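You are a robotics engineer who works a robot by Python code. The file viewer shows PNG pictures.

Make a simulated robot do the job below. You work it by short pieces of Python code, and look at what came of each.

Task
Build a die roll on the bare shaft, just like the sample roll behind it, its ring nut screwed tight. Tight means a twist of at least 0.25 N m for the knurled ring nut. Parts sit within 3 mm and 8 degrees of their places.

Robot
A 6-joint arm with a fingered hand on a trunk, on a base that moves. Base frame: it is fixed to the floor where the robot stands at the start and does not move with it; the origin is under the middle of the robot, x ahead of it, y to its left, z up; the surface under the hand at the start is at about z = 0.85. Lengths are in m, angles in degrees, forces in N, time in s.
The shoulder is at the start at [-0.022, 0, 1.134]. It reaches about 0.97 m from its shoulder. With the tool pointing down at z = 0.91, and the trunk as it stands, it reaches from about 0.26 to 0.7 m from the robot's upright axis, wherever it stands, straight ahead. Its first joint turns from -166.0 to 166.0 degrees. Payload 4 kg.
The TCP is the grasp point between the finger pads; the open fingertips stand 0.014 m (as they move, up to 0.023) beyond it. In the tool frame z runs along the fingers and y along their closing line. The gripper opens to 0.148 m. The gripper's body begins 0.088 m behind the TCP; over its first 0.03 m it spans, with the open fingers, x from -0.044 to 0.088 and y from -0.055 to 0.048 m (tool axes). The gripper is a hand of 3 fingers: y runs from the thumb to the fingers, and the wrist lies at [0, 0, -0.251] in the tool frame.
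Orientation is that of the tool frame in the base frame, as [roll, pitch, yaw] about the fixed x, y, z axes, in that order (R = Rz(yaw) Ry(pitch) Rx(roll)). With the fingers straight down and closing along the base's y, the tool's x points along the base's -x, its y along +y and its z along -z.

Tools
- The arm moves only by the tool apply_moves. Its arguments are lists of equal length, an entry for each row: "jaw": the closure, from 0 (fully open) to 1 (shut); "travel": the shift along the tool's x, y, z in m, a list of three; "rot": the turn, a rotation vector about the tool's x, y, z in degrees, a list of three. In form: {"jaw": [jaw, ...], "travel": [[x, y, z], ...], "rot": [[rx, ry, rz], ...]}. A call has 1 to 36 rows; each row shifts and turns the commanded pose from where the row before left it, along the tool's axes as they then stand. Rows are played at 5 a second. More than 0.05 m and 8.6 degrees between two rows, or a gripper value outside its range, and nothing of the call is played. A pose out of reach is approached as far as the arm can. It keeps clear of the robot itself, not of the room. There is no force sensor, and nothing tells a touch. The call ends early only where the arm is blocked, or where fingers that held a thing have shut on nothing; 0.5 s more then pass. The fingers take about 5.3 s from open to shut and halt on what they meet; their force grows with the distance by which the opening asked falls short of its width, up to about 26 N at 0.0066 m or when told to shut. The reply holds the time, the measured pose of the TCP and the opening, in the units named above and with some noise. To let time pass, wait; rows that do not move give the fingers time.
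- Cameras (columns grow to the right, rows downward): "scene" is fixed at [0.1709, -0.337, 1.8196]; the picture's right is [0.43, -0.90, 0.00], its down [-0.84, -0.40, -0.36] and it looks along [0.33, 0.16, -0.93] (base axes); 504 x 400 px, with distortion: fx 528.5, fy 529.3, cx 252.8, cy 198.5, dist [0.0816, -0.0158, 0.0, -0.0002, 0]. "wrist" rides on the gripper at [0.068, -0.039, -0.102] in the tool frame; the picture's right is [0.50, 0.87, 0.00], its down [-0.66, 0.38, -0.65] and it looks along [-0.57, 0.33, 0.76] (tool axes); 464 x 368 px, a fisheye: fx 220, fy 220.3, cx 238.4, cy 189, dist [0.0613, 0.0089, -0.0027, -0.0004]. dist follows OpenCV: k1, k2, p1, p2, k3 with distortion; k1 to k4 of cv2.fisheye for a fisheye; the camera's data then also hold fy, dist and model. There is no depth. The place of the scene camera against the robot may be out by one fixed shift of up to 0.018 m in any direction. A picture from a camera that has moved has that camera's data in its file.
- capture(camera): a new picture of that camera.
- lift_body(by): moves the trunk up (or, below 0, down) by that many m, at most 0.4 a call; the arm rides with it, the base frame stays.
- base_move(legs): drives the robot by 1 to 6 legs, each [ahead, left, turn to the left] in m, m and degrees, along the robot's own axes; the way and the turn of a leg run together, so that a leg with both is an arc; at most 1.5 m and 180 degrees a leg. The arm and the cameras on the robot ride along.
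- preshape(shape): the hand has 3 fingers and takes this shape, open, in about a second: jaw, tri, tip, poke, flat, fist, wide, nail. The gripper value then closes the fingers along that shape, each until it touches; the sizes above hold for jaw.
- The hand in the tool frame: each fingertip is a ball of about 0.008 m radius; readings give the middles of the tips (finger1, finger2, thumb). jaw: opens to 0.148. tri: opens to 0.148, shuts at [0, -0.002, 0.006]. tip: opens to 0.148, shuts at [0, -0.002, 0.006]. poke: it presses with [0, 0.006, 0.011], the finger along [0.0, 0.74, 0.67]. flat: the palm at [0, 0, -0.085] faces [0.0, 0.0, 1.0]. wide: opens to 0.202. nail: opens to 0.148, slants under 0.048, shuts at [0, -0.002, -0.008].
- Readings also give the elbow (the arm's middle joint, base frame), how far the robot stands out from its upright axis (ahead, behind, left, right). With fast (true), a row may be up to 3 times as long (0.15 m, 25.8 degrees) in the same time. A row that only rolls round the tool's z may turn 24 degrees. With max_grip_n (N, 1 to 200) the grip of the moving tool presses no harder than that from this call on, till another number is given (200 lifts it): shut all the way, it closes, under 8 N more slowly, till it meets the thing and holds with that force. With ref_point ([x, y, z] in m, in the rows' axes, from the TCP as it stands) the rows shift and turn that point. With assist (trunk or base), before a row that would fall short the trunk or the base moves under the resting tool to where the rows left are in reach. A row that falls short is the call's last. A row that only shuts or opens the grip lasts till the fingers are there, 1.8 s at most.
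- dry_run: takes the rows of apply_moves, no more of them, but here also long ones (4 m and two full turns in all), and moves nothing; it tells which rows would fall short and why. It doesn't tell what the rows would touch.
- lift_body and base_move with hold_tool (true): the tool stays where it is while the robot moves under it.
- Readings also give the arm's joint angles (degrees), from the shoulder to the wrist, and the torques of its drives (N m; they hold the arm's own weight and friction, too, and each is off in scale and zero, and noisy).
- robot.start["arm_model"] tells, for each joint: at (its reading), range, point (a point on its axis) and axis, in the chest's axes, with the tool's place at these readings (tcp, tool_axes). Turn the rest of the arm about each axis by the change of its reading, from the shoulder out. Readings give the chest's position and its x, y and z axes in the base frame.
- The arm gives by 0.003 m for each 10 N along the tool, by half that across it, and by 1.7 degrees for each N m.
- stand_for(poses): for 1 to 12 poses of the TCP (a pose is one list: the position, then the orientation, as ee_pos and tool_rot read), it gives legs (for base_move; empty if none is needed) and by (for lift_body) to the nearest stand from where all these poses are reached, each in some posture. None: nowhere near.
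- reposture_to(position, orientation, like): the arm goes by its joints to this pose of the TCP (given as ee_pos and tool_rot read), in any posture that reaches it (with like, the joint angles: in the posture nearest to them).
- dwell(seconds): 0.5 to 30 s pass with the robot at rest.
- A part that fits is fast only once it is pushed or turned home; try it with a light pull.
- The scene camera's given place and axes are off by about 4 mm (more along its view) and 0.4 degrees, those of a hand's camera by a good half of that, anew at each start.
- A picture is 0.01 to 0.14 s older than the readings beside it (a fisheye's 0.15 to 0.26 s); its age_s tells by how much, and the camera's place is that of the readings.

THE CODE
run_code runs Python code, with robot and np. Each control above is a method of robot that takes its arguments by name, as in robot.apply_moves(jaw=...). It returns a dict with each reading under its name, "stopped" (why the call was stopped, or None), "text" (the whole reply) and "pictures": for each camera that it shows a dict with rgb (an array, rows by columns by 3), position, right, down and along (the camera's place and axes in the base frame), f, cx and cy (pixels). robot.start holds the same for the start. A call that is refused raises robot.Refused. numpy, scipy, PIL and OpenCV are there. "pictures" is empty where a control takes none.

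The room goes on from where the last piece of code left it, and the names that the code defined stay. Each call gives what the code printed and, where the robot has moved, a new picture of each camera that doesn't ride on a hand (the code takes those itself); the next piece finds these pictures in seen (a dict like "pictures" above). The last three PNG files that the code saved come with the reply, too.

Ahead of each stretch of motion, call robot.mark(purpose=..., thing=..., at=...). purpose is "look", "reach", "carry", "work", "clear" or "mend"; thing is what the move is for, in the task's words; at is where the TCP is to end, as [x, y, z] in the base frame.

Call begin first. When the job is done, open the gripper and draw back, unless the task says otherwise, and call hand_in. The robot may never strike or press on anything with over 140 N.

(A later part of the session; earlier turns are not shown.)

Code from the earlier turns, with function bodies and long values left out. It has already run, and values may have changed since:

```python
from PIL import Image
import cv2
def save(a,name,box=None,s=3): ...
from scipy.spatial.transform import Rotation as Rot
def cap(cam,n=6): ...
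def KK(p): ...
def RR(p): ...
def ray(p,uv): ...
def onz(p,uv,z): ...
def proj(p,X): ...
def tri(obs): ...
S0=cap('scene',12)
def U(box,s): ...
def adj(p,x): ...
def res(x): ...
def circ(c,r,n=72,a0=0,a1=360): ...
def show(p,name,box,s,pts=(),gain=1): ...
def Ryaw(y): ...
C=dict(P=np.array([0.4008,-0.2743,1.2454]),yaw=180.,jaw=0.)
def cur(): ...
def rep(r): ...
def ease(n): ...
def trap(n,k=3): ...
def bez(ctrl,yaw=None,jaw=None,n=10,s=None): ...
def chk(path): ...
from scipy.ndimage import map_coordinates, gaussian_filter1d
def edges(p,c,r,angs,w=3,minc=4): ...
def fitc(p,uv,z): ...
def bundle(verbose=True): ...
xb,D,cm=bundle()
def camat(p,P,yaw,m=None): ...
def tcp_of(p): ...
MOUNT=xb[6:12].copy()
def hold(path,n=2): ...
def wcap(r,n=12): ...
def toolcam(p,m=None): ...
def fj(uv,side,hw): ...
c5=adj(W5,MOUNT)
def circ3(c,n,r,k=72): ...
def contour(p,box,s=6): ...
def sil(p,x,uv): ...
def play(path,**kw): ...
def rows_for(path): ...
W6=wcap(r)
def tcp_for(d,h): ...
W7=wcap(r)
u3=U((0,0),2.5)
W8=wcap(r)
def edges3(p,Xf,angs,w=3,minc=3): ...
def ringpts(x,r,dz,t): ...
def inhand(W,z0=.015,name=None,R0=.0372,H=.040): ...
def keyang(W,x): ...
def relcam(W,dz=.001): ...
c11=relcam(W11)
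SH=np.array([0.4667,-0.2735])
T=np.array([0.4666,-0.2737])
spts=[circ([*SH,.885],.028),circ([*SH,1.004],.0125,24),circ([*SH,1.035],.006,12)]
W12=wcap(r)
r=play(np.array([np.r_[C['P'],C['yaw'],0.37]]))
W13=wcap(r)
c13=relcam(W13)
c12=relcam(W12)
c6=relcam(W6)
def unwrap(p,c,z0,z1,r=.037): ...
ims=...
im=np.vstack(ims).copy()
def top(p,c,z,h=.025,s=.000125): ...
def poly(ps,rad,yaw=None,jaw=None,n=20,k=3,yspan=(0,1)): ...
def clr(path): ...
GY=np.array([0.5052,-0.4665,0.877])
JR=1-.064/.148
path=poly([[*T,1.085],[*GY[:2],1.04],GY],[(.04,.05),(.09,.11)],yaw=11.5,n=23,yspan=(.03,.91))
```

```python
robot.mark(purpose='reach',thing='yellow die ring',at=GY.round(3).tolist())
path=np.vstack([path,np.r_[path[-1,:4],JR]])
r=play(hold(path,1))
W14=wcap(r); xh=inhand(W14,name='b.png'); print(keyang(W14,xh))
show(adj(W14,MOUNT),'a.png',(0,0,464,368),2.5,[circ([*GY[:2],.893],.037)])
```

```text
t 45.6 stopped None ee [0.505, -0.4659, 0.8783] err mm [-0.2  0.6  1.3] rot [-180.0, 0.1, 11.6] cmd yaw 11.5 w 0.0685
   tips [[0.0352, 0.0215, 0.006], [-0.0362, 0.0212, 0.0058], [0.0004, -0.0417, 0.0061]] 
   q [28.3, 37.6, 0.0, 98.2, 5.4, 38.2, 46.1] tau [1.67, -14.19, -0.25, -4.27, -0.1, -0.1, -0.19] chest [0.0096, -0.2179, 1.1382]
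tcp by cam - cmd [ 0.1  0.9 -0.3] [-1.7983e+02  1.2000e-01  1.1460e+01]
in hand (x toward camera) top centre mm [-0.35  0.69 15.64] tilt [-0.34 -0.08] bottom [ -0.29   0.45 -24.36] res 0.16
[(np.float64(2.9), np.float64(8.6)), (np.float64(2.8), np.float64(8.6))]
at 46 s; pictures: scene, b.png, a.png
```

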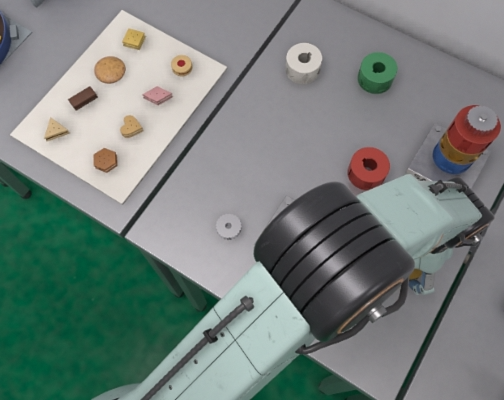

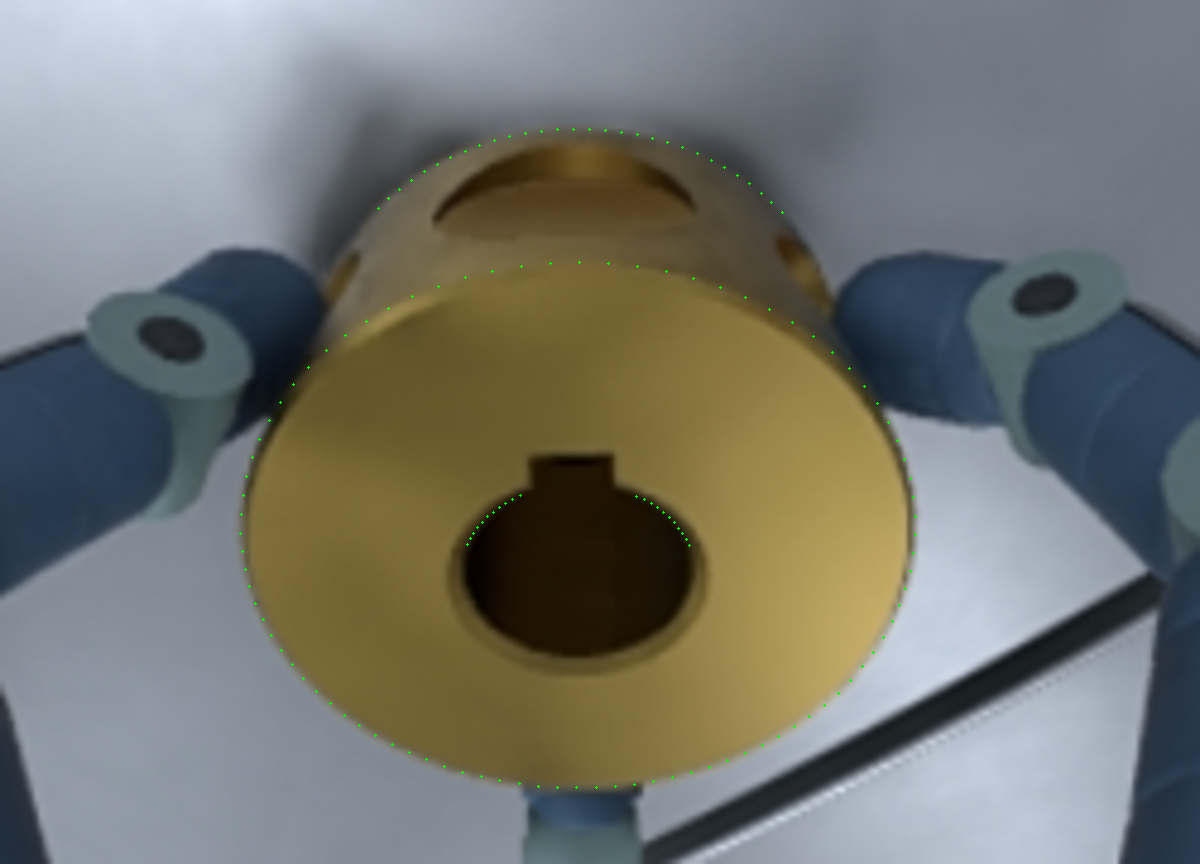

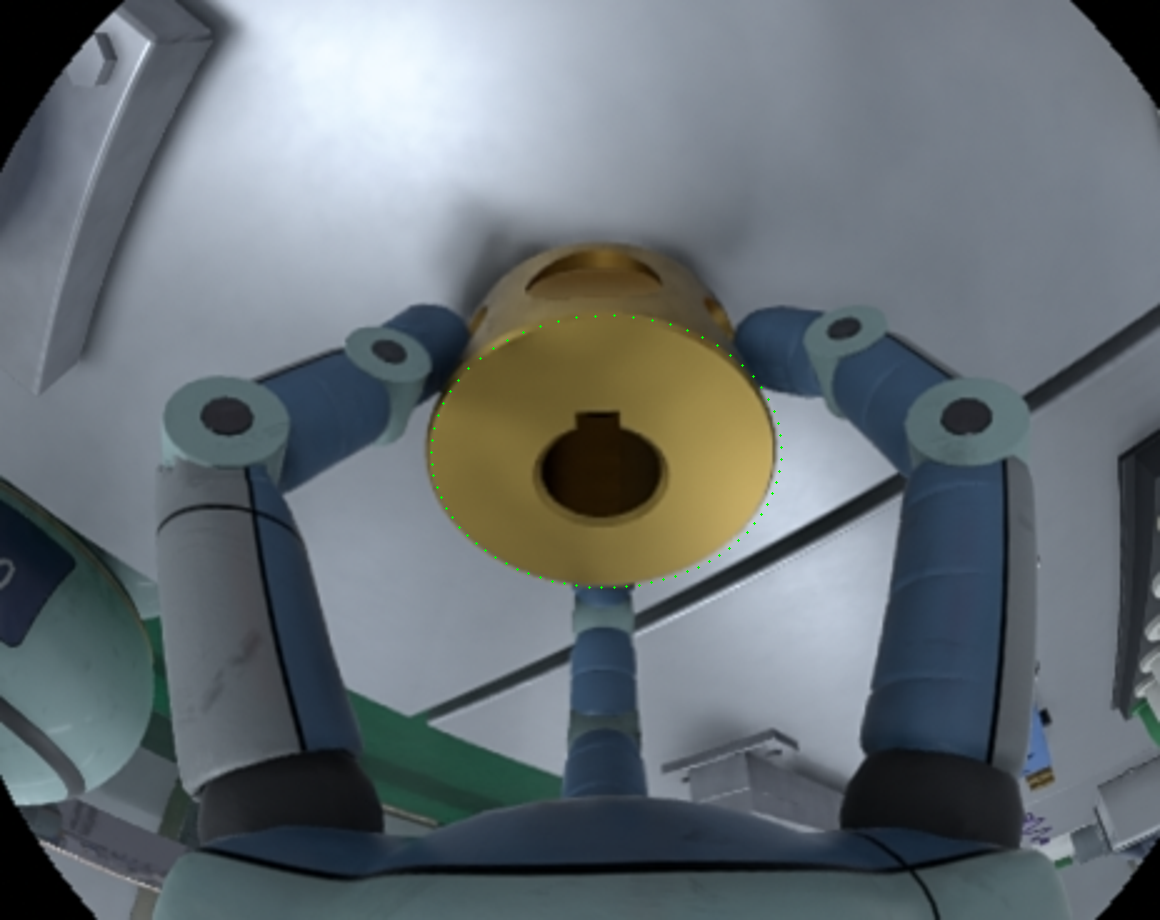

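```python
robot.mark(purpose='carry',thing='yellow die ring',at=[*T,0.958])
r=play(hold(bez([GY+[0,0,.010]],n=3),1))
W15=wcap(r); xh=inhand(W15); print(keyang(W15,xh))
```

```text
t 46.9 stopped None ee [0.5064, -0.4665, 0.8876] err mm [1.2 0.  0.6] rot [-180.0, 0.1, 11.7] cmd yaw 11.5 w 0.0688
   tips [[0.0362, 0.0212, 0.0057], [-0.0362, 0.0212, 0.0058], [0.0002, -0.0424, 0.0052]] 
   q [28.3, 36.6, 0.0, 97.9, 5.3, 39.5, 46.2] tau [1.61, -18.18, -0.21, -6.18, 0.02, -0.05, -0.14] chest [0.0101, -0.2182, 1.1382]
tcp by cam - cmd [ 1.8 -0.7  1. ] [-179.95    0.2    11.55]
in hand (x toward camera) top centre mm [-0.12  0.75 15.15] tilt [-0.53 -0.07] bottom [ -0.08   0.38 -24.85] res 0.25
[(np.float64(2.7), np.float64(8.7)), (np.float64(2.7), np.float64(8.6))]
at 47 s; pictures: scene
```

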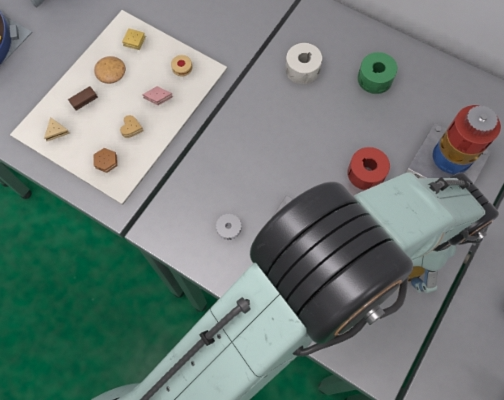

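```python
r=robot.dwell(seconds=0.8); rep(r)
W16=wcap(r); xh=inhand(W16,name='b.png'); print(keyang(W16,xh))
def shift(A,B,box=(205,155,280,215)):
    f=lambda W:cv2.cvtColor(W['rgb'],cv2.COLOR_RGB2GRAY)[box[1]:box[3],box[0]:box[2]].astype(np.float32)
    M=np.eye(2,3,dtype=np.float32); _,M=cv2.findTransformECC(f(A),f(B),M,cv2.MOTION_TRANSLATION); return M[:,2].round(2)
print(shift(W14,W15),shift(W15,W16))
```

```text
t 47.7 stopped None ee [0.5064, -0.4664, 0.8873] err mm [1.2 0.1 0.3] rot [-180.0, 0.1, 11.7] cmd yaw 11.5 w 0.0688
   tips [[0.0362, 0.0212, 0.0057], [-0.0362, 0.0212, 0.0058], [0.0002, -0.0424, 0.0052]] 
   q [28.3, 36.6, 0.0, 97.9, 5.3, 39.4, 46.2] tau [1.66, -18.34, -0.2, -6.26, 0.01, 0.09, -0.14] chest [0.0098, -0.2176, 1.1385]
tcp by cam - cmd [ 1.7 -0.6  0.7] [-179.93    0.21   11.55]
in hand (x toward camera) top centre mm [-0.14  0.84 15.14] tilt [-0.49 -0.13] bottom [ -0.05   0.49 -24.86] res 0.23
[(np.float64(2.5), np.float64(8.7)), (np.float64(2.4), np.float64(8.7))]
[-0.03 -1.16] [-0.24  0.01]
at 48 s; pictures: scene, b.png
```

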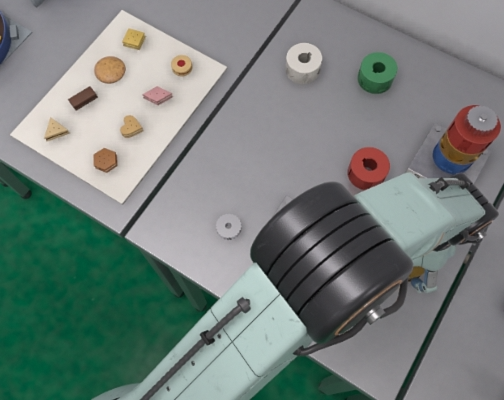

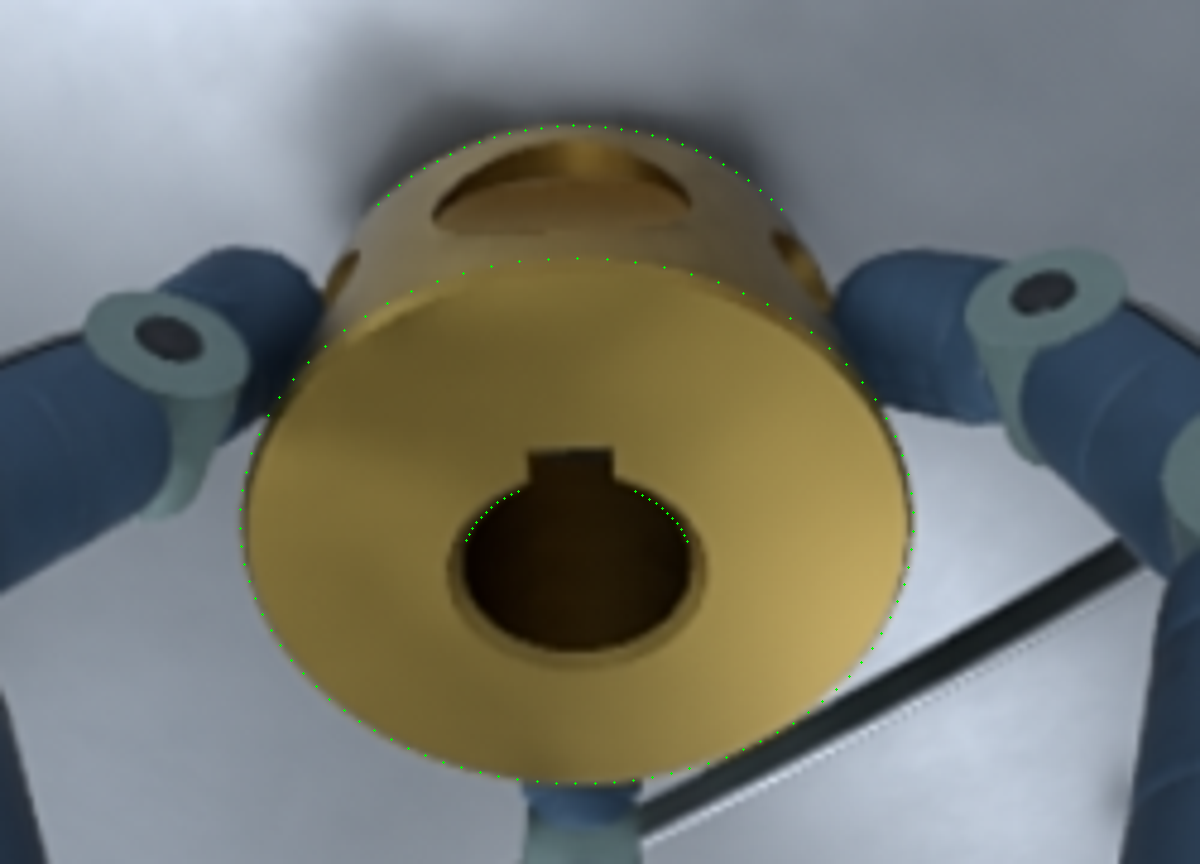

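```python
def target(xh,yaw):
    b=ringpts(xh,0,-.04,np.zeros(1))[0]; return SH-Rot.from_euler('z',yaw+30,degrees=True).apply(b)[:2]
TY=target(xh,140.5); print(TY)
path=poly([[*GY[:2],1.075],[*TY,1.095],[*TY,1.038]],[(.14,.09),(.06,.03)],yaw=140.5,n=26,k=6,yspan=(.02,.93))
print(path[-12:].round(4)); 
r=play(hold(path,2))
W17=wcap(r); xh=inhand(W17); print(keyang(W17,xh))
c17=relcam(W17)
show(c17,'a.png',(0,0,464,368),2.5,spts)
show(c17,'b.png',(170,20,310,220),5,spts)
show(c12,'c.png',(170,20,310,220),5,spts)
```

```text
[ 0.46673601 -0.27300563]
[[  0.4896  -0.3878   1.0827  93.0447   0.5676]
 [  0.486   -0.3698   1.085   99.7951   0.5676]
 [  0.4824  -0.3517   1.0869 106.5455   0.5676]
 [  0.4788  -0.3336   1.0887 113.2959   0.5676]
 [  0.4752  -0.3155   1.0899 120.0463   0.5676]
 [  0.4716  -0.2974   1.0887 126.7967   0.5676]
 [  0.4683  -0.2806   1.0819 133.5471   0.5676]
 [  0.4668  -0.2733   1.0689 139.1724   0.5676]
 [  0.4667  -0.273    1.0565 140.5      0.5676]
 [  0.4667  -0.273    1.0473 140.5      0.5676]
 [  0.4667  -0.273    1.0411 140.5      0.5676]
 [  0.4667  -0.273    1.038  140.5      0.5676]]
t 53.4 stopped None ee [0.4676, -0.2728, 1.0391] err mm [0.9 0.2 1.1] rot [-179.9, -0.2, 140.5] cmd yaw 140.5 w 0.0688
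   tips [[0.0352, 0.0197, 0.0053], [-0.0362, 0.0212, 0.0058], [0.0002, -0.0424, 0.0052]] 
   q [7.8, 9.6, 0.0, 113.2, 1.3, 50.4, -59.2] tau [0.43, -13.34, -0.31, -7.25, -0.05, 0.18, -0.14] chest [0.0097, -0.2173, 1.1385]
tcp by cam - cmd [-1.5  1.2  1.2] [-1.7986e+02 -8.0000e-02  1.4069e+02]
in hand (x toward camera) top centre mm [-0.2   0.87 14.81] tilt [0.04 0.02] bottom [ -0.22   0.9  -25.19] res 0.16
[(np.float64(1.9), np.float64(8.5)), (np.float64(1.6), np.float64(8.2))]
at 53 s; pictures: scene, a.png, b.png, c.png
```

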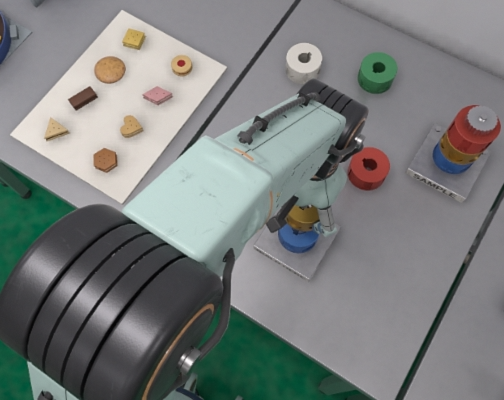

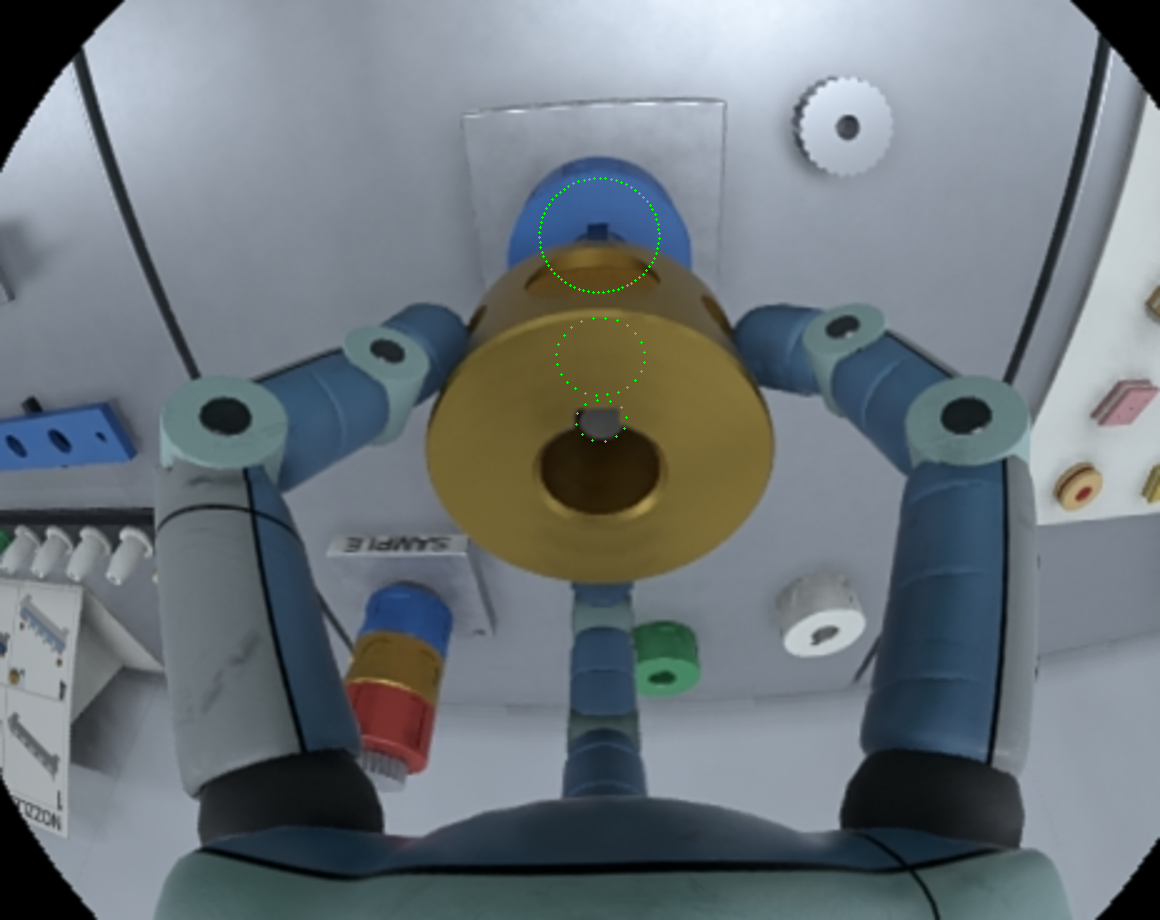

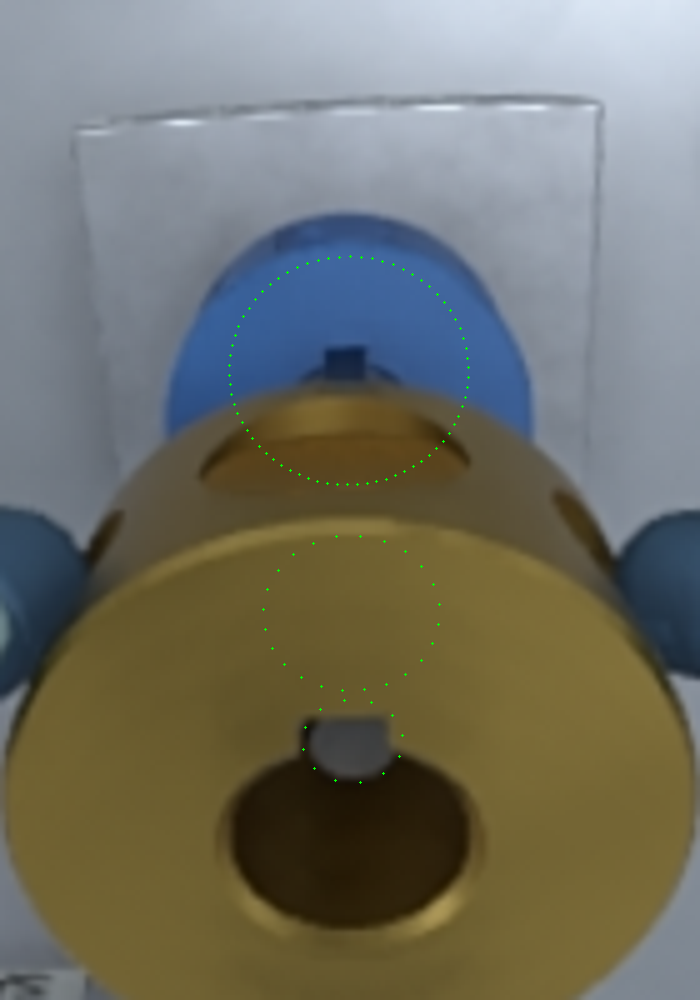

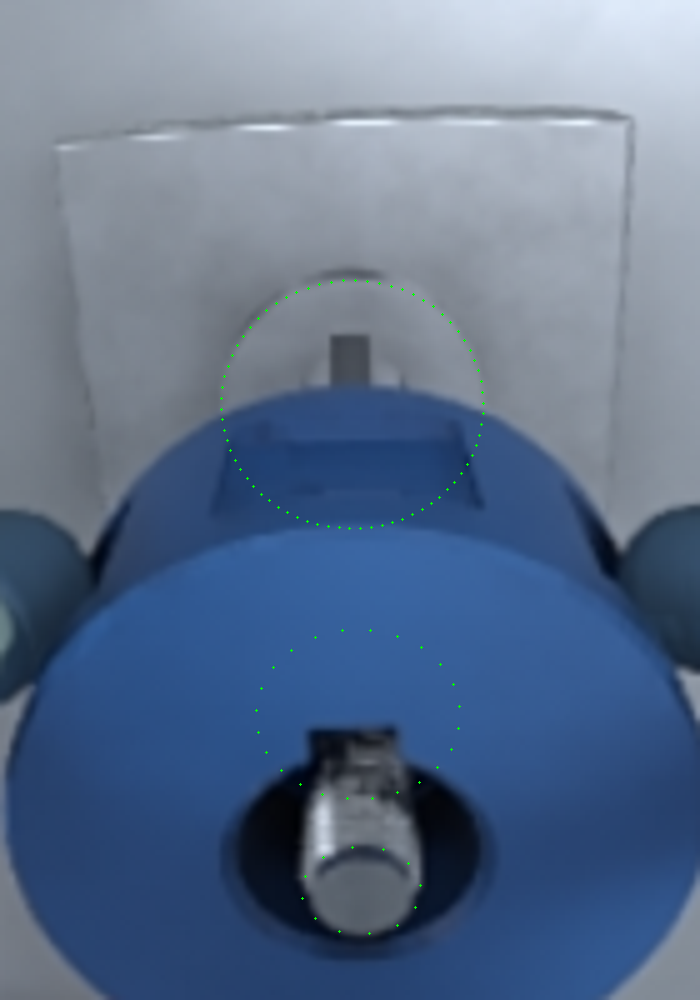

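```python
TY=target(xh,141.0); print(TY)
path=np.array([np.r_[TY,z,141.0,C['jaw']] for z in(1.036,1.033,1.030,1.027,1.024,1.021,1.018,1.014)])
r=play(path)
W18=wcap(r); xh=inhand(W18); print(keyang(W18,xh))
ok=r['stopped'] is None and abs(xh[2]-.0149)<.0012 and r['ee_pos'][2]-C['P'][2]<.004
if ok:
    r=play(hold(bez([[*TY,0.9565]],n=8),1))
    W19=wcap(r); xh=inhand(W19)
    show(relcam(W19),'a.png',(0,0,464,368),2.5,spts)
else: show(relcam(W18),'a.png',(0,0,464,368),2.5,spts)
```

```text
[ 0.46662727 -0.2725772 ]
t 55.3 stopped None ee [0.4673, -0.2723, 1.0156] err mm [0.7 0.3 1.6] rot [-180.0, -0.1, 141.1] cmd yaw 141.0 w 0.0686
   tips [[0.0352, 0.0197, 0.0053], [-0.0365, 0.0206, 0.0067], [0.0003, -0.0433, 0.0053]] 
   q [7.7, 11.7, 0.0, 114.8, 1.4, 46.7, -59.7] tau [0.52, -13.45, -0.26, -7.27, -0.17, -0.24, -0.12] chest [0.0096, -0.2172, 1.1385]
tcp by cam - cmd [0.5 0.3 0.3] [-1.7993e+02 -1.3000e-01  1.4106e+02]
in hand (x toward camera) top centre mm [ 0.07  1.19 14.66] tilt [-0.06  0.07] bottom [ 2.000e-02  1.150e+00 -2.534e+01] res 0.12
[(np.float64(9.6), np.float64(5.0)), (np.float64(9.1), np.float64(5.0))]
t 57.3 stopped None ee [0.4671, -0.2724, 0.9581] err mm [0.5 0.2 1.6] rot [-180.0, -0.1, 141.1] cmd yaw 141.0 w 0.0686
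   tips [[0.0352, 0.0197, 0.0053], [-0.0365, 0.0206, 0.0067], [0.0003, -0.0433, 0.0053]] 
   q [7.6, 17.7, 0.0, 117.6, 1.6, 37.9, -59.9] tau [1.25, -14.22, -0.17, -5.92, -0.44, 0.14, -0.13] chest [0.0098, -0.2171, 1.1385]
tcp by cam - cmd [-0.2  0.2  0.5] [-179.93   -0.19  140.98]
in hand (x toward camera) top centre mm [ 0.11  1.25 14.43] tilt [ 0.02 -0.03] bottom [  0.14   1.26 -25.57] res 0.18
at 57 s; pictures: scene, a.png
```

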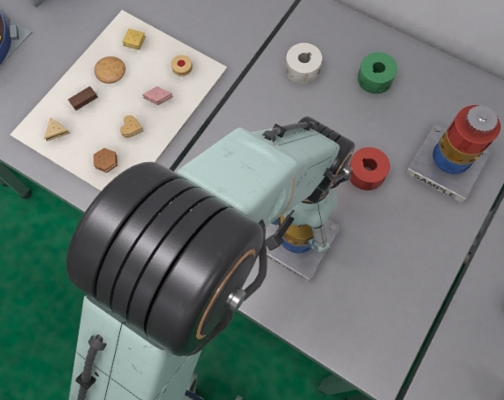

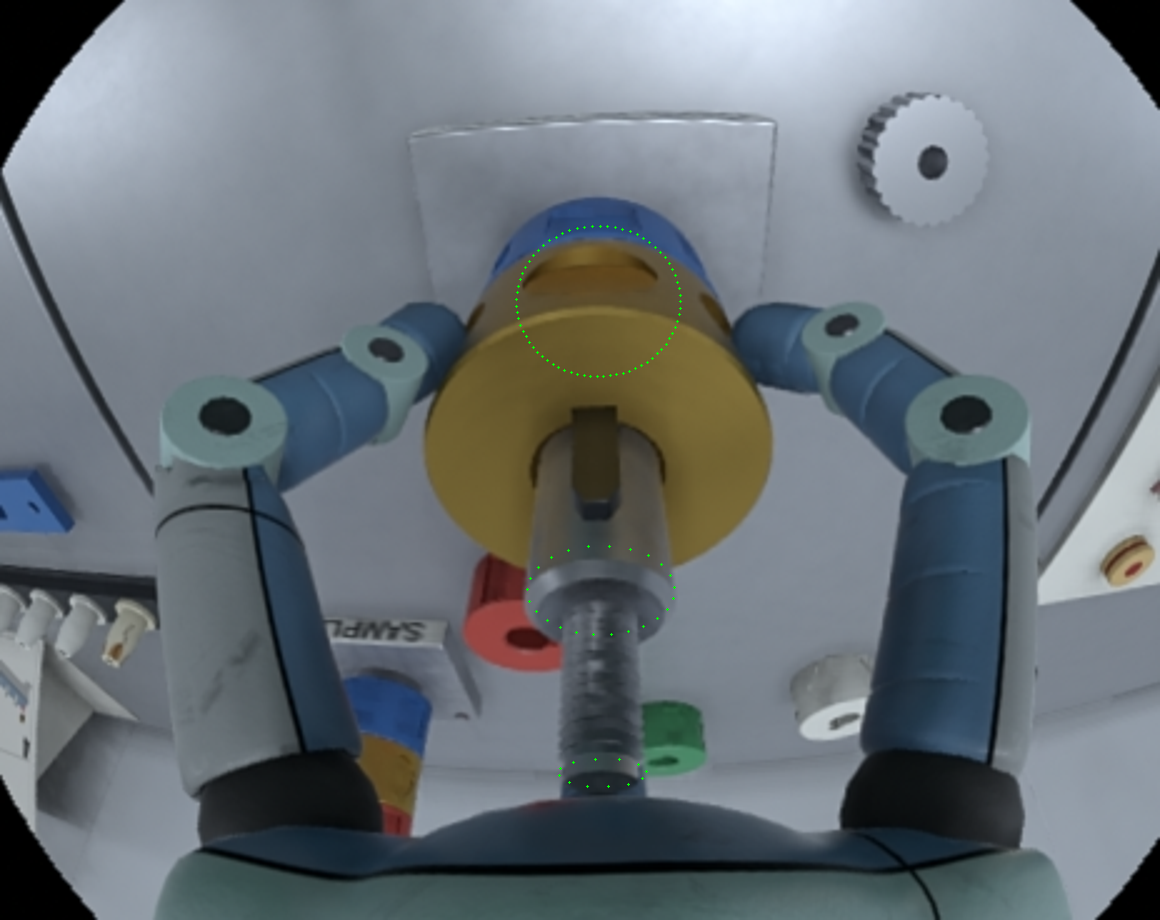

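```python
robot.mark(purpose='clear',thing='yellow die ring',at=[*TY.round(3),1.06])
r=play(np.array([np.r_[C['P'],C['yaw'],0.37]]))
W20=wcap(r); c20=relcam(W20)
for z in(.965,.967,.969): print(z,fitc(c20,edges(c20,[*SH,.967],.037,range(40,310,4),4),z))
show(c20,'c.png',(120,40,370,330),3,[circ([*SH,.967],.037)])
GR=np.array([0.6510,-0.3428,0.8765])
path=poly([[*TY,1.085],[*GR[:2],1.04],GR],[(.04,.05),(.09,.11)],yaw=46.5,n=22,yspan=(.03,.91))
print(clr(path)); chk(path)
robot.mark(purpose='reach',thing='red die ring',at=GR.round(3).tolist())
path=np.vstack([path,np.r_[path[-1,:4],JR]])
r=play(hold(path,1))
W21=wcap(r); xh=inhand(W21,name='b.png'); print(keyang(W21,xh))
```

```text
t 58.4 stopped None ee [0.4667, -0.2727, 0.9586] err mm [ 0.1 -0.1  2.1] rot [-180.0, -0.1, 141.1] cmd yaw 141.0 w 0.0934
   tips [[0.0473, 0.027, 0.007], [-0.048, 0.0262, 0.0054], [0.0002, -0.0556, 0.0061]] 
   q [7.6, 17.7, 0.0, 117.5, 1.5, 38.0, -59.9] tau [0.38, -10.09, -0.29, -3.91, 0.01, 0.1, -0.14] chest [0.0094, -0.2171, 1.1382]
tcp by cam - cmd [-0.6 -0.1  0.9] [-1.7992e+02 -1.7000e-01  1.4098e+02]
0.965 (array([ 0.46972502, -0.27376803,  0.03871773]), np.float64(0.07274292235871782), 68)
0.967 (array([ 0.46809645, -0.27352828,  0.03790771]), np.float64(0.0716520470050476), 68)
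0.969 (array([ 0.46646789, -0.27328852,  0.03709769]), np.float64(0.07056161250624735), 68)
0.03251713680855531
rows 22 max step 0.0222 5.37
every row is in reach
fingertips at the last pose, as now bent (base frame): [[0.703, -0.327, 0.872], [0.638, -0.396, 0.872], [0.611, -0.304, 0.872]]
t 64.6 stopped None ee [0.6517, -0.3426, 0.8782] err mm [0.7 0.2 1.7] rot [-179.8, 0.0, 46.7] cmd yaw 46.5 w 0.0681
   tips [[0.036, 0.0215, 0.0069], [-0.0371, 0.0222, 0.0067], [-0.0005, -0.041, 0.0056]] 
   q [11.7, 49.1, 0.0, 72.2, 2.0, 52.1, 30.4] tau [0.85, -17.07, -0.28, -4.79, -0.11, -0.07, -0.12] chest [0.0095, -0.2171, 1.1382]
tcp by cam - cmd [0.4 0.8 0.2] [-1.798e+02  1.400e-01  4.679e+01]
in hand (x toward camera) top centre mm [-1.31 -0.29 16.02] tilt [-0.35  0.26] bottom [ -1.5   -0.54 -23.98] res 0.15
[(np.float64(1.2), np.float64(8.2)), (np.float64(1.1), np.float64(8.2))]
at 65 s; pictures: scene, c.png, b.png
```

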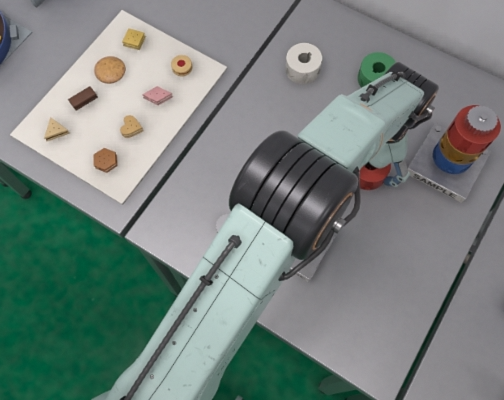

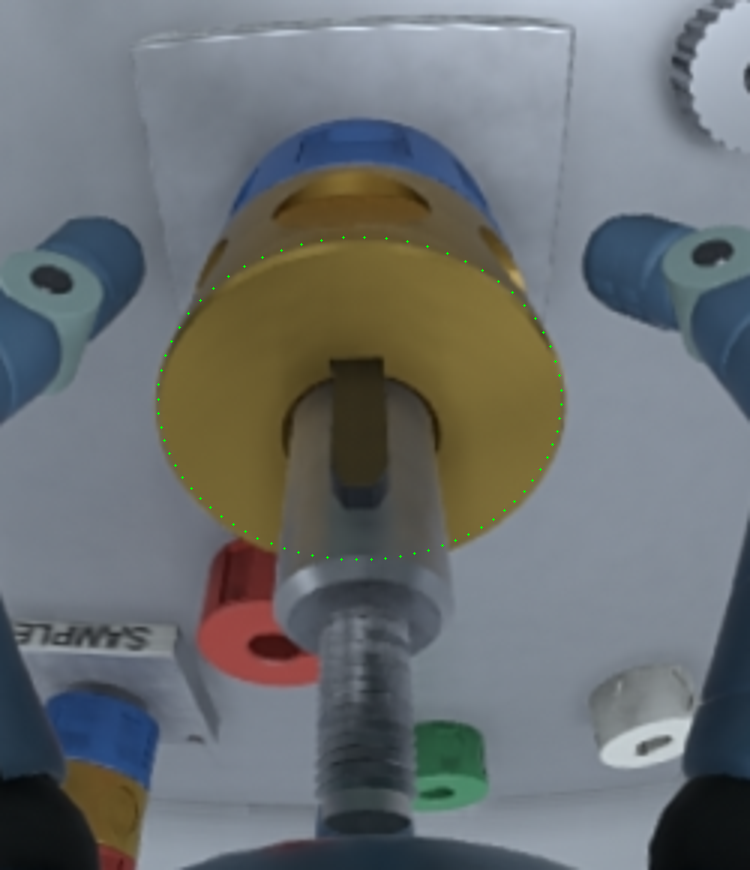

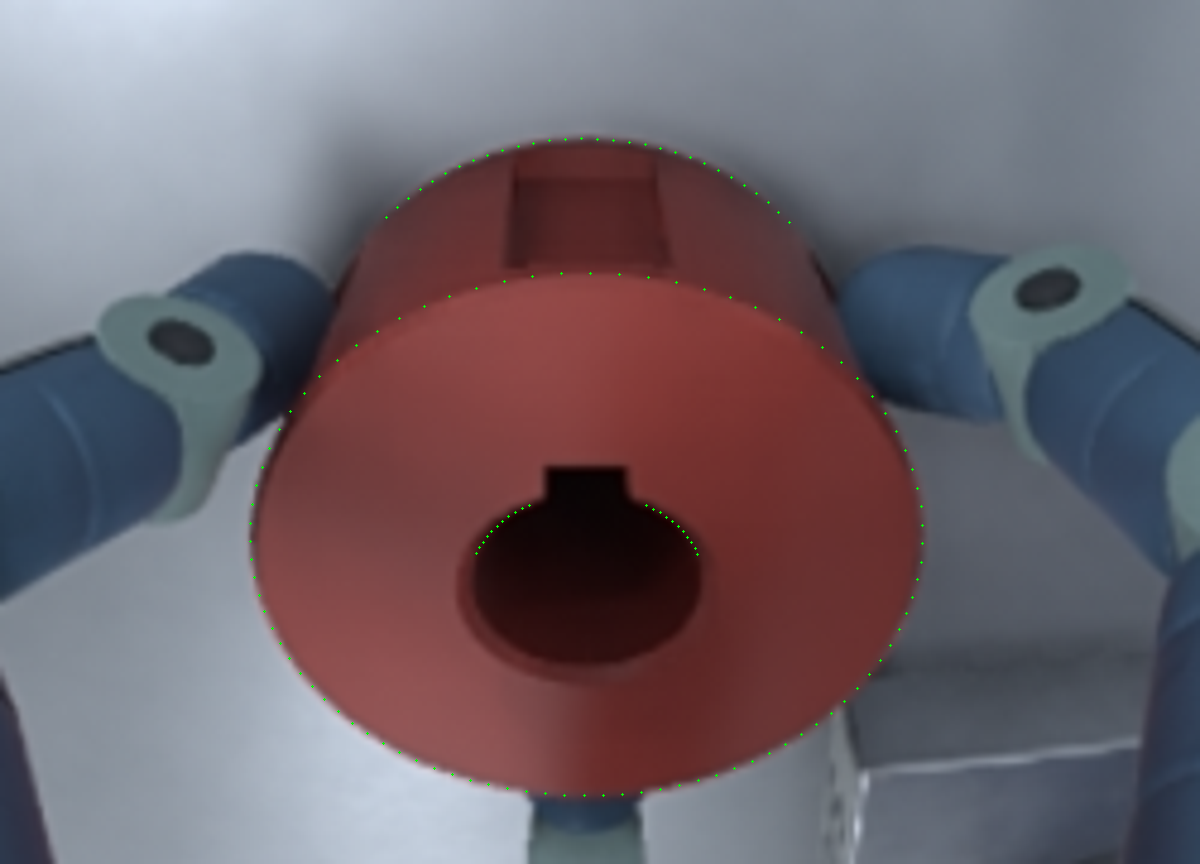

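```python
yr=141.8; TR=target(xh,yr); print(TR)
robot.mark(purpose='carry',thing='red die ring',at=[*TR.round(3),0.992])
path=poly([[*GR[:2],1.075],[*TR,1.095],[*TR,1.038]],[(.14,.09),(.06,.03)],yaw=yr,n=25,k=5,yspan=(.02,.93))
r=play(hold(path,2))
W22=wcap(r); xh=inhand(W22); print(keyang(W22,xh))
c22=relcam(W22)
show(c22,'b.png',(170,20,310,220),5,spts[2:]+[circ([*SH,.9685],.037)])
```

```text
[ 0.46514267 -0.27382242]
t 70.1 stopped None ee [0.4661, -0.2734, 1.0397] err mm [1.  0.4 1.7] rot [179.9, 0.0, 142.0] cmd yaw 141.8 w 0.0681
   tips [[0.036, 0.0215, 0.0069], [-0.0371, 0.0222, 0.0067], [-0.0005, -0.041, 0.0056]] 
   q [8.0, 9.2, 0.0, 113.7, 1.3, 50.0, -60.8] tau [0.43, -10.05, -0.3, -4.99, -0.07, 0.12, -0.13] chest [0.0095, -0.2171, 1.1382]
tcp by cam - cmd [0.4 0.6 1.4] [1.7995e+02 1.3000e-01 1.4203e+02]
in hand (x toward camera) top centre mm [-1.43 -0.3  15.87] tilt [-0.26  0.26] bottom [ -1.61  -0.48 -24.13] res 0.13
[(np.float64(-0.1), np.float64(8.9)), (np.float64(-0.1), np.float64(8.8))]
at 70 s; pictures: scene, b.png
```

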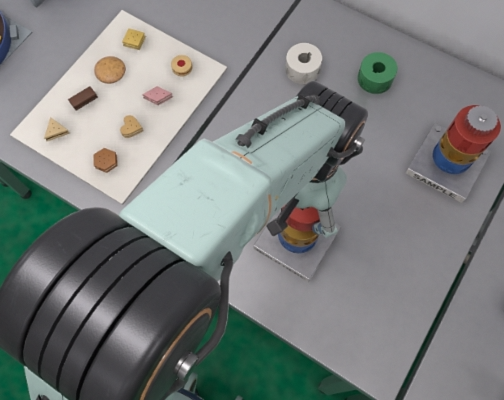

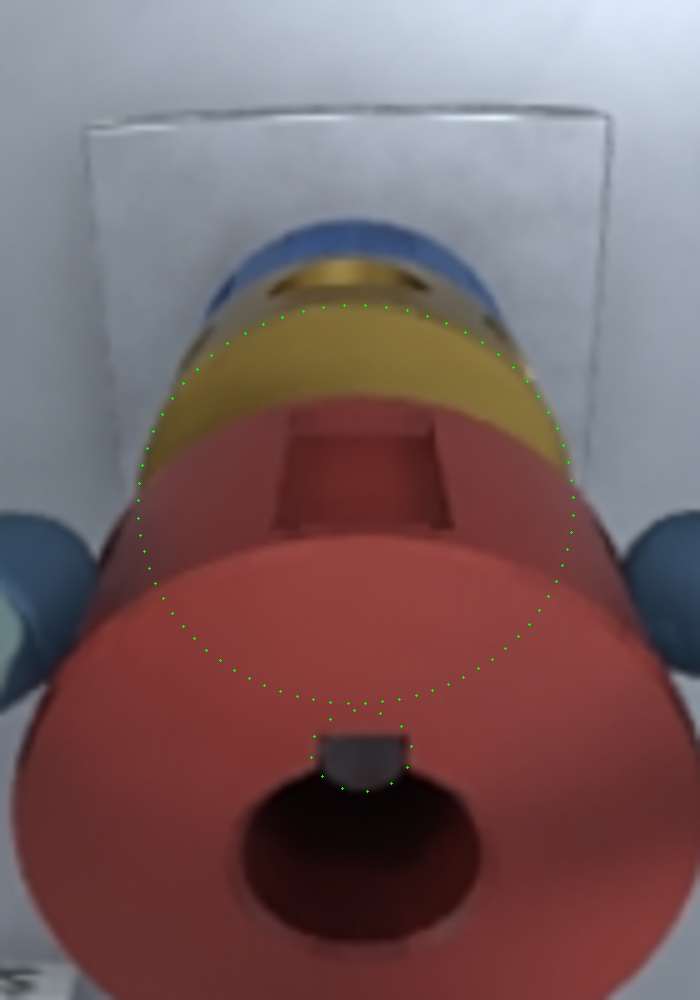

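```python
yr=142.2; TR=target(xh,yr); print(TR)
path=np.array([np.r_[TR,z,yr,C['jaw']] for z in(1.035,1.032,1.029,1.026,1.023,1.020,1.017,1.013,1.008,1.003,0.998,0.9945,0.992,0.9908)])
r=play(hold(path,1))
W23=wcap(r); xh=inhand(W23); c23=relcam(W23)
for z in(1.007,1.009,1.011): print(z,fitc(c23,edges(c23,[*SH,1.008],.037,range(30,320,4),4),z))
show(c23,'a.png',(0,0,464,368),2.5,spts[2:])
show(W23,'b.png',(320,20,400,100),12)
```

```text
[ 0.46504147 -0.27375682]
t 73.2 stopped None ee [0.4653, -0.2742, 0.9952] err mm [ 0.3 -0.4  4.4] rot [-180.0, 0.1, 142.5] cmd yaw 142.2 w 0.0682
   tips [[0.036, 0.0215, 0.0069], [-0.0371, 0.0222, 0.0067], [-0.0004, -0.0406, 0.0057]] 
   q [7.8, 13.5, 0.0, 116.3, 1.3, 43.1, -61.2] tau [0.36, -8.7, -0.15, -3.69, -0.01, -0.03, -0.14] chest [0.0092, -0.2171, 1.1382]
tcp by cam - cmd [-0.1  0.6  3.2] [-1.7999e+02  1.5000e-01  1.4250e+02]
in hand (x toward camera) top centre mm [-1.56 -0.42 16.43] tilt [-0.19 -0.02] bottom [ -1.55  -0.55 -23.57] res 0.19
1.007 (array([ 0.46765976, -0.27357835,  0.03769866]), np.float64(0.0587424528105257), 73)
1.009 (array([ 0.46587381, -0.27338755,  0.03683689]), np.float64(0.05759366508428787), 73)
1.011 (array([ 0.46408785, -0.27319674,  0.03597513]), np.float64(0.056444871393397655), 73)
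at 73 s; pictures: scene, a.png, b.png
```

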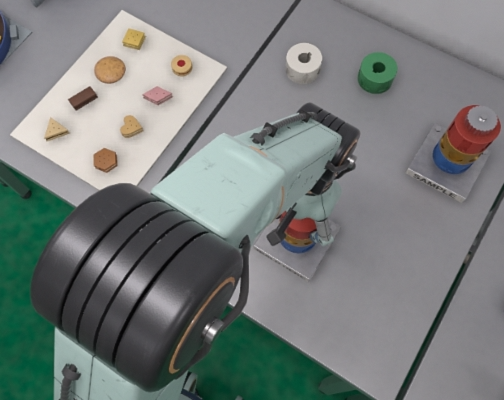

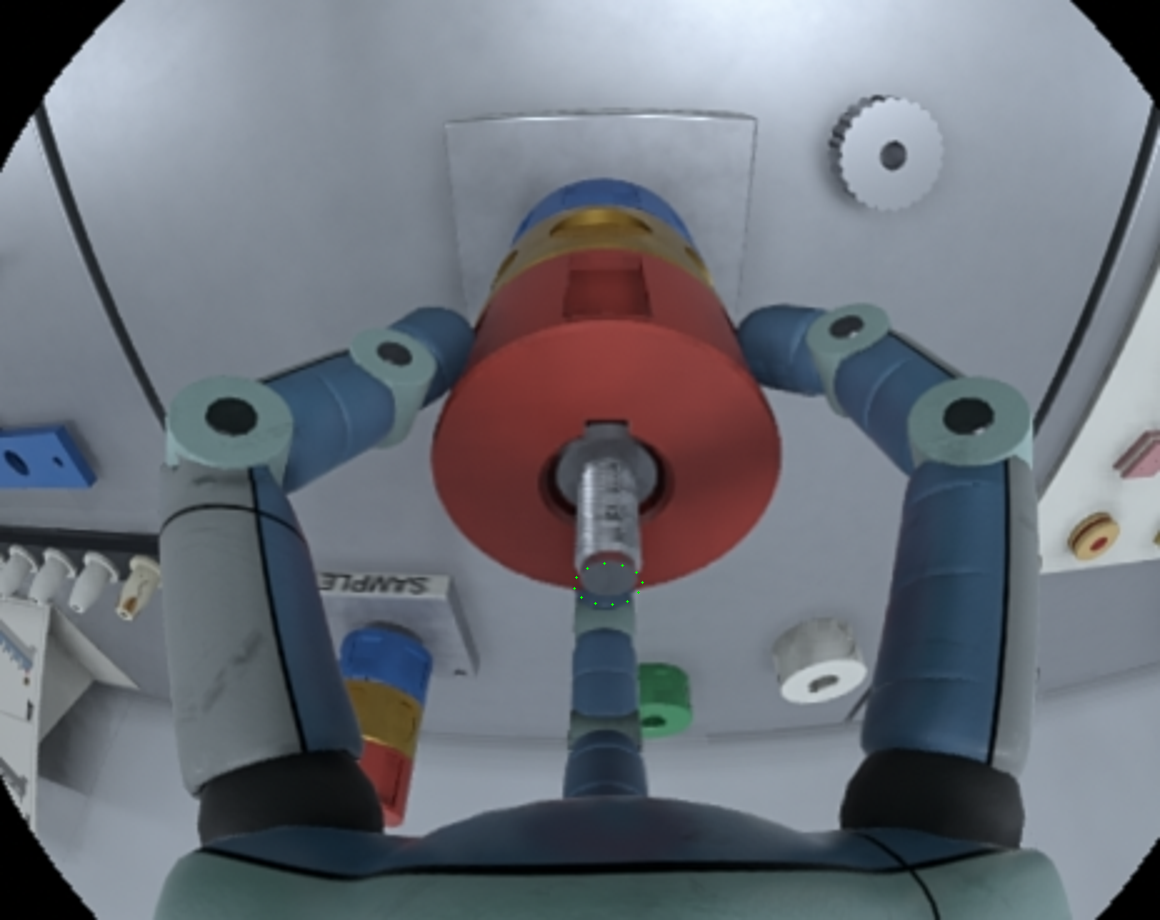

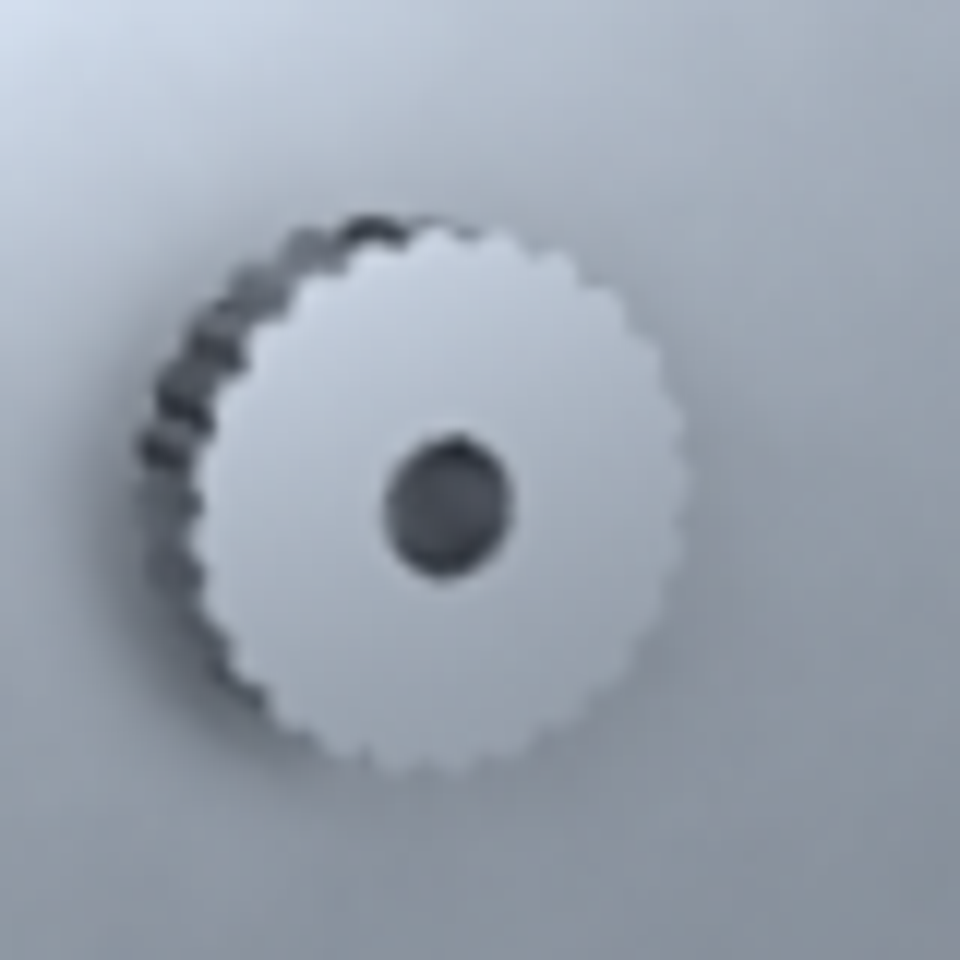

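```python
NU=np.array([0.4302,-0.1472])
ims=[]
def crop(p,box,s,pts,g=1):
    show(p,'t.png',box,s,pts,g); return np.array(Image.open('t.png'))
def nutpts(c,z1,z0,r=.024): return [circ([*c,z1],r,48),circ([*c,z0],r,48),circ([*c,z1],.006,12)]
im1=crop(cm['W2'],(15,75,85,145),8,nutpts(D['nut'][:2],.8685,.853))
im2=crop(c13,(335,28,405,98),8,nutpts([.43035,-.1467],.869,.853))
SM=np.array([0.7349,-0.4763])
sp=[circ([*SM,z],.037) for z in(.887,.928,.969,1.0095)]+[circ([*SM,1.0255],.024,48),circ([*SM,1.0095],.024,48),circ([*SM,1.0355],.005,12)]
im3=crop(c5,(165,205,245,315),7,sp,1.4)
im4=crop(cm['S0'],(424,90,504,200),7,sp,1.2)
import os; os.remove('t.png')
Image.fromarray(np.hstack([im1,im2])).save('a.png'); Image.fromarray(np.hstack([im3,im4])).save('b.png')
```

```text
at 73 s; pictures: a.png, b.png
```

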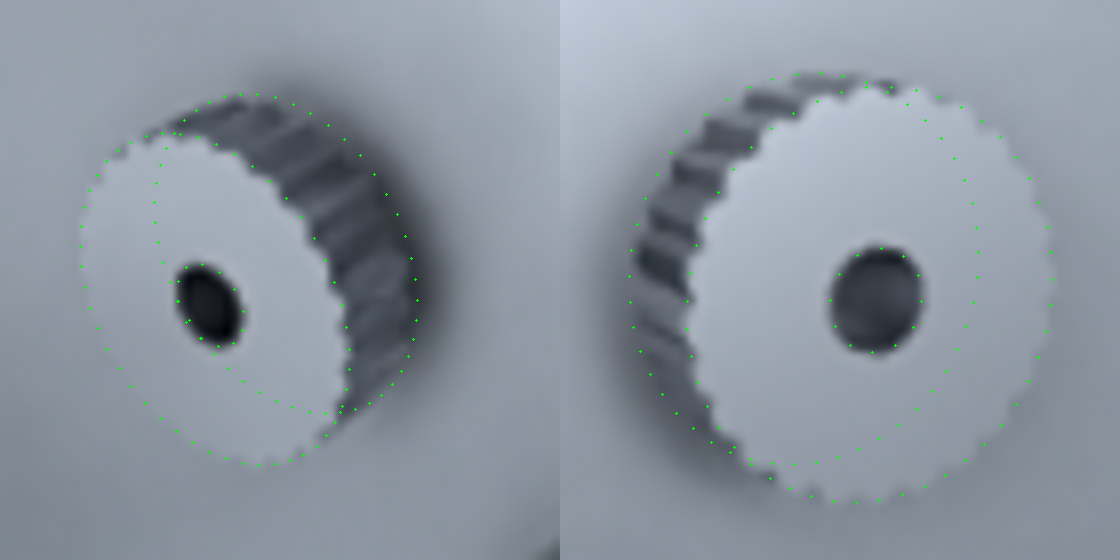

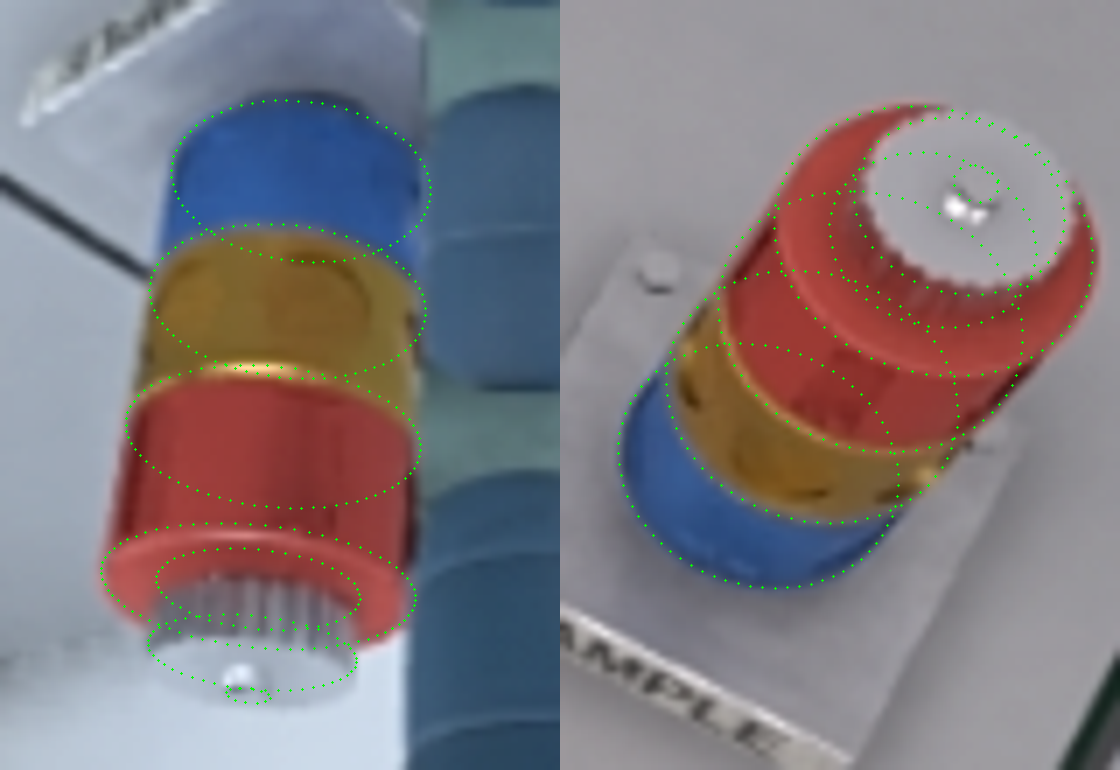

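```python
def around(p,X,h,s,pts=(),g=1.5):
    u,v=proj(p,X)[0].round().astype(int); im=crop(p,(u-h,v-h,u+h,v+h),s,pts,g); os.remove('t.png'); return im
X=[*SM,1.012]
ims=[around(c_,X,25,10) for c_ in(c5,relcam(W7),c11,c17,c22,cm['W0'])]
Image.fromarray(np.vstack([np.hstack(ims[:3]),np.hstack(ims[3:])])[::-1,::-1]).save('a.png')
S6=cap('scene',8)
g=S0['rgb'].astype(float); g=np.clip((g-cv2.GaussianBlur(g,(0,0),12))*5+128,0,255).astype(np.uint8)
save(g,'b.png',(110,0,504,400),2.8)
```

```text
at 73 s; pictures: a.png, b.png
```

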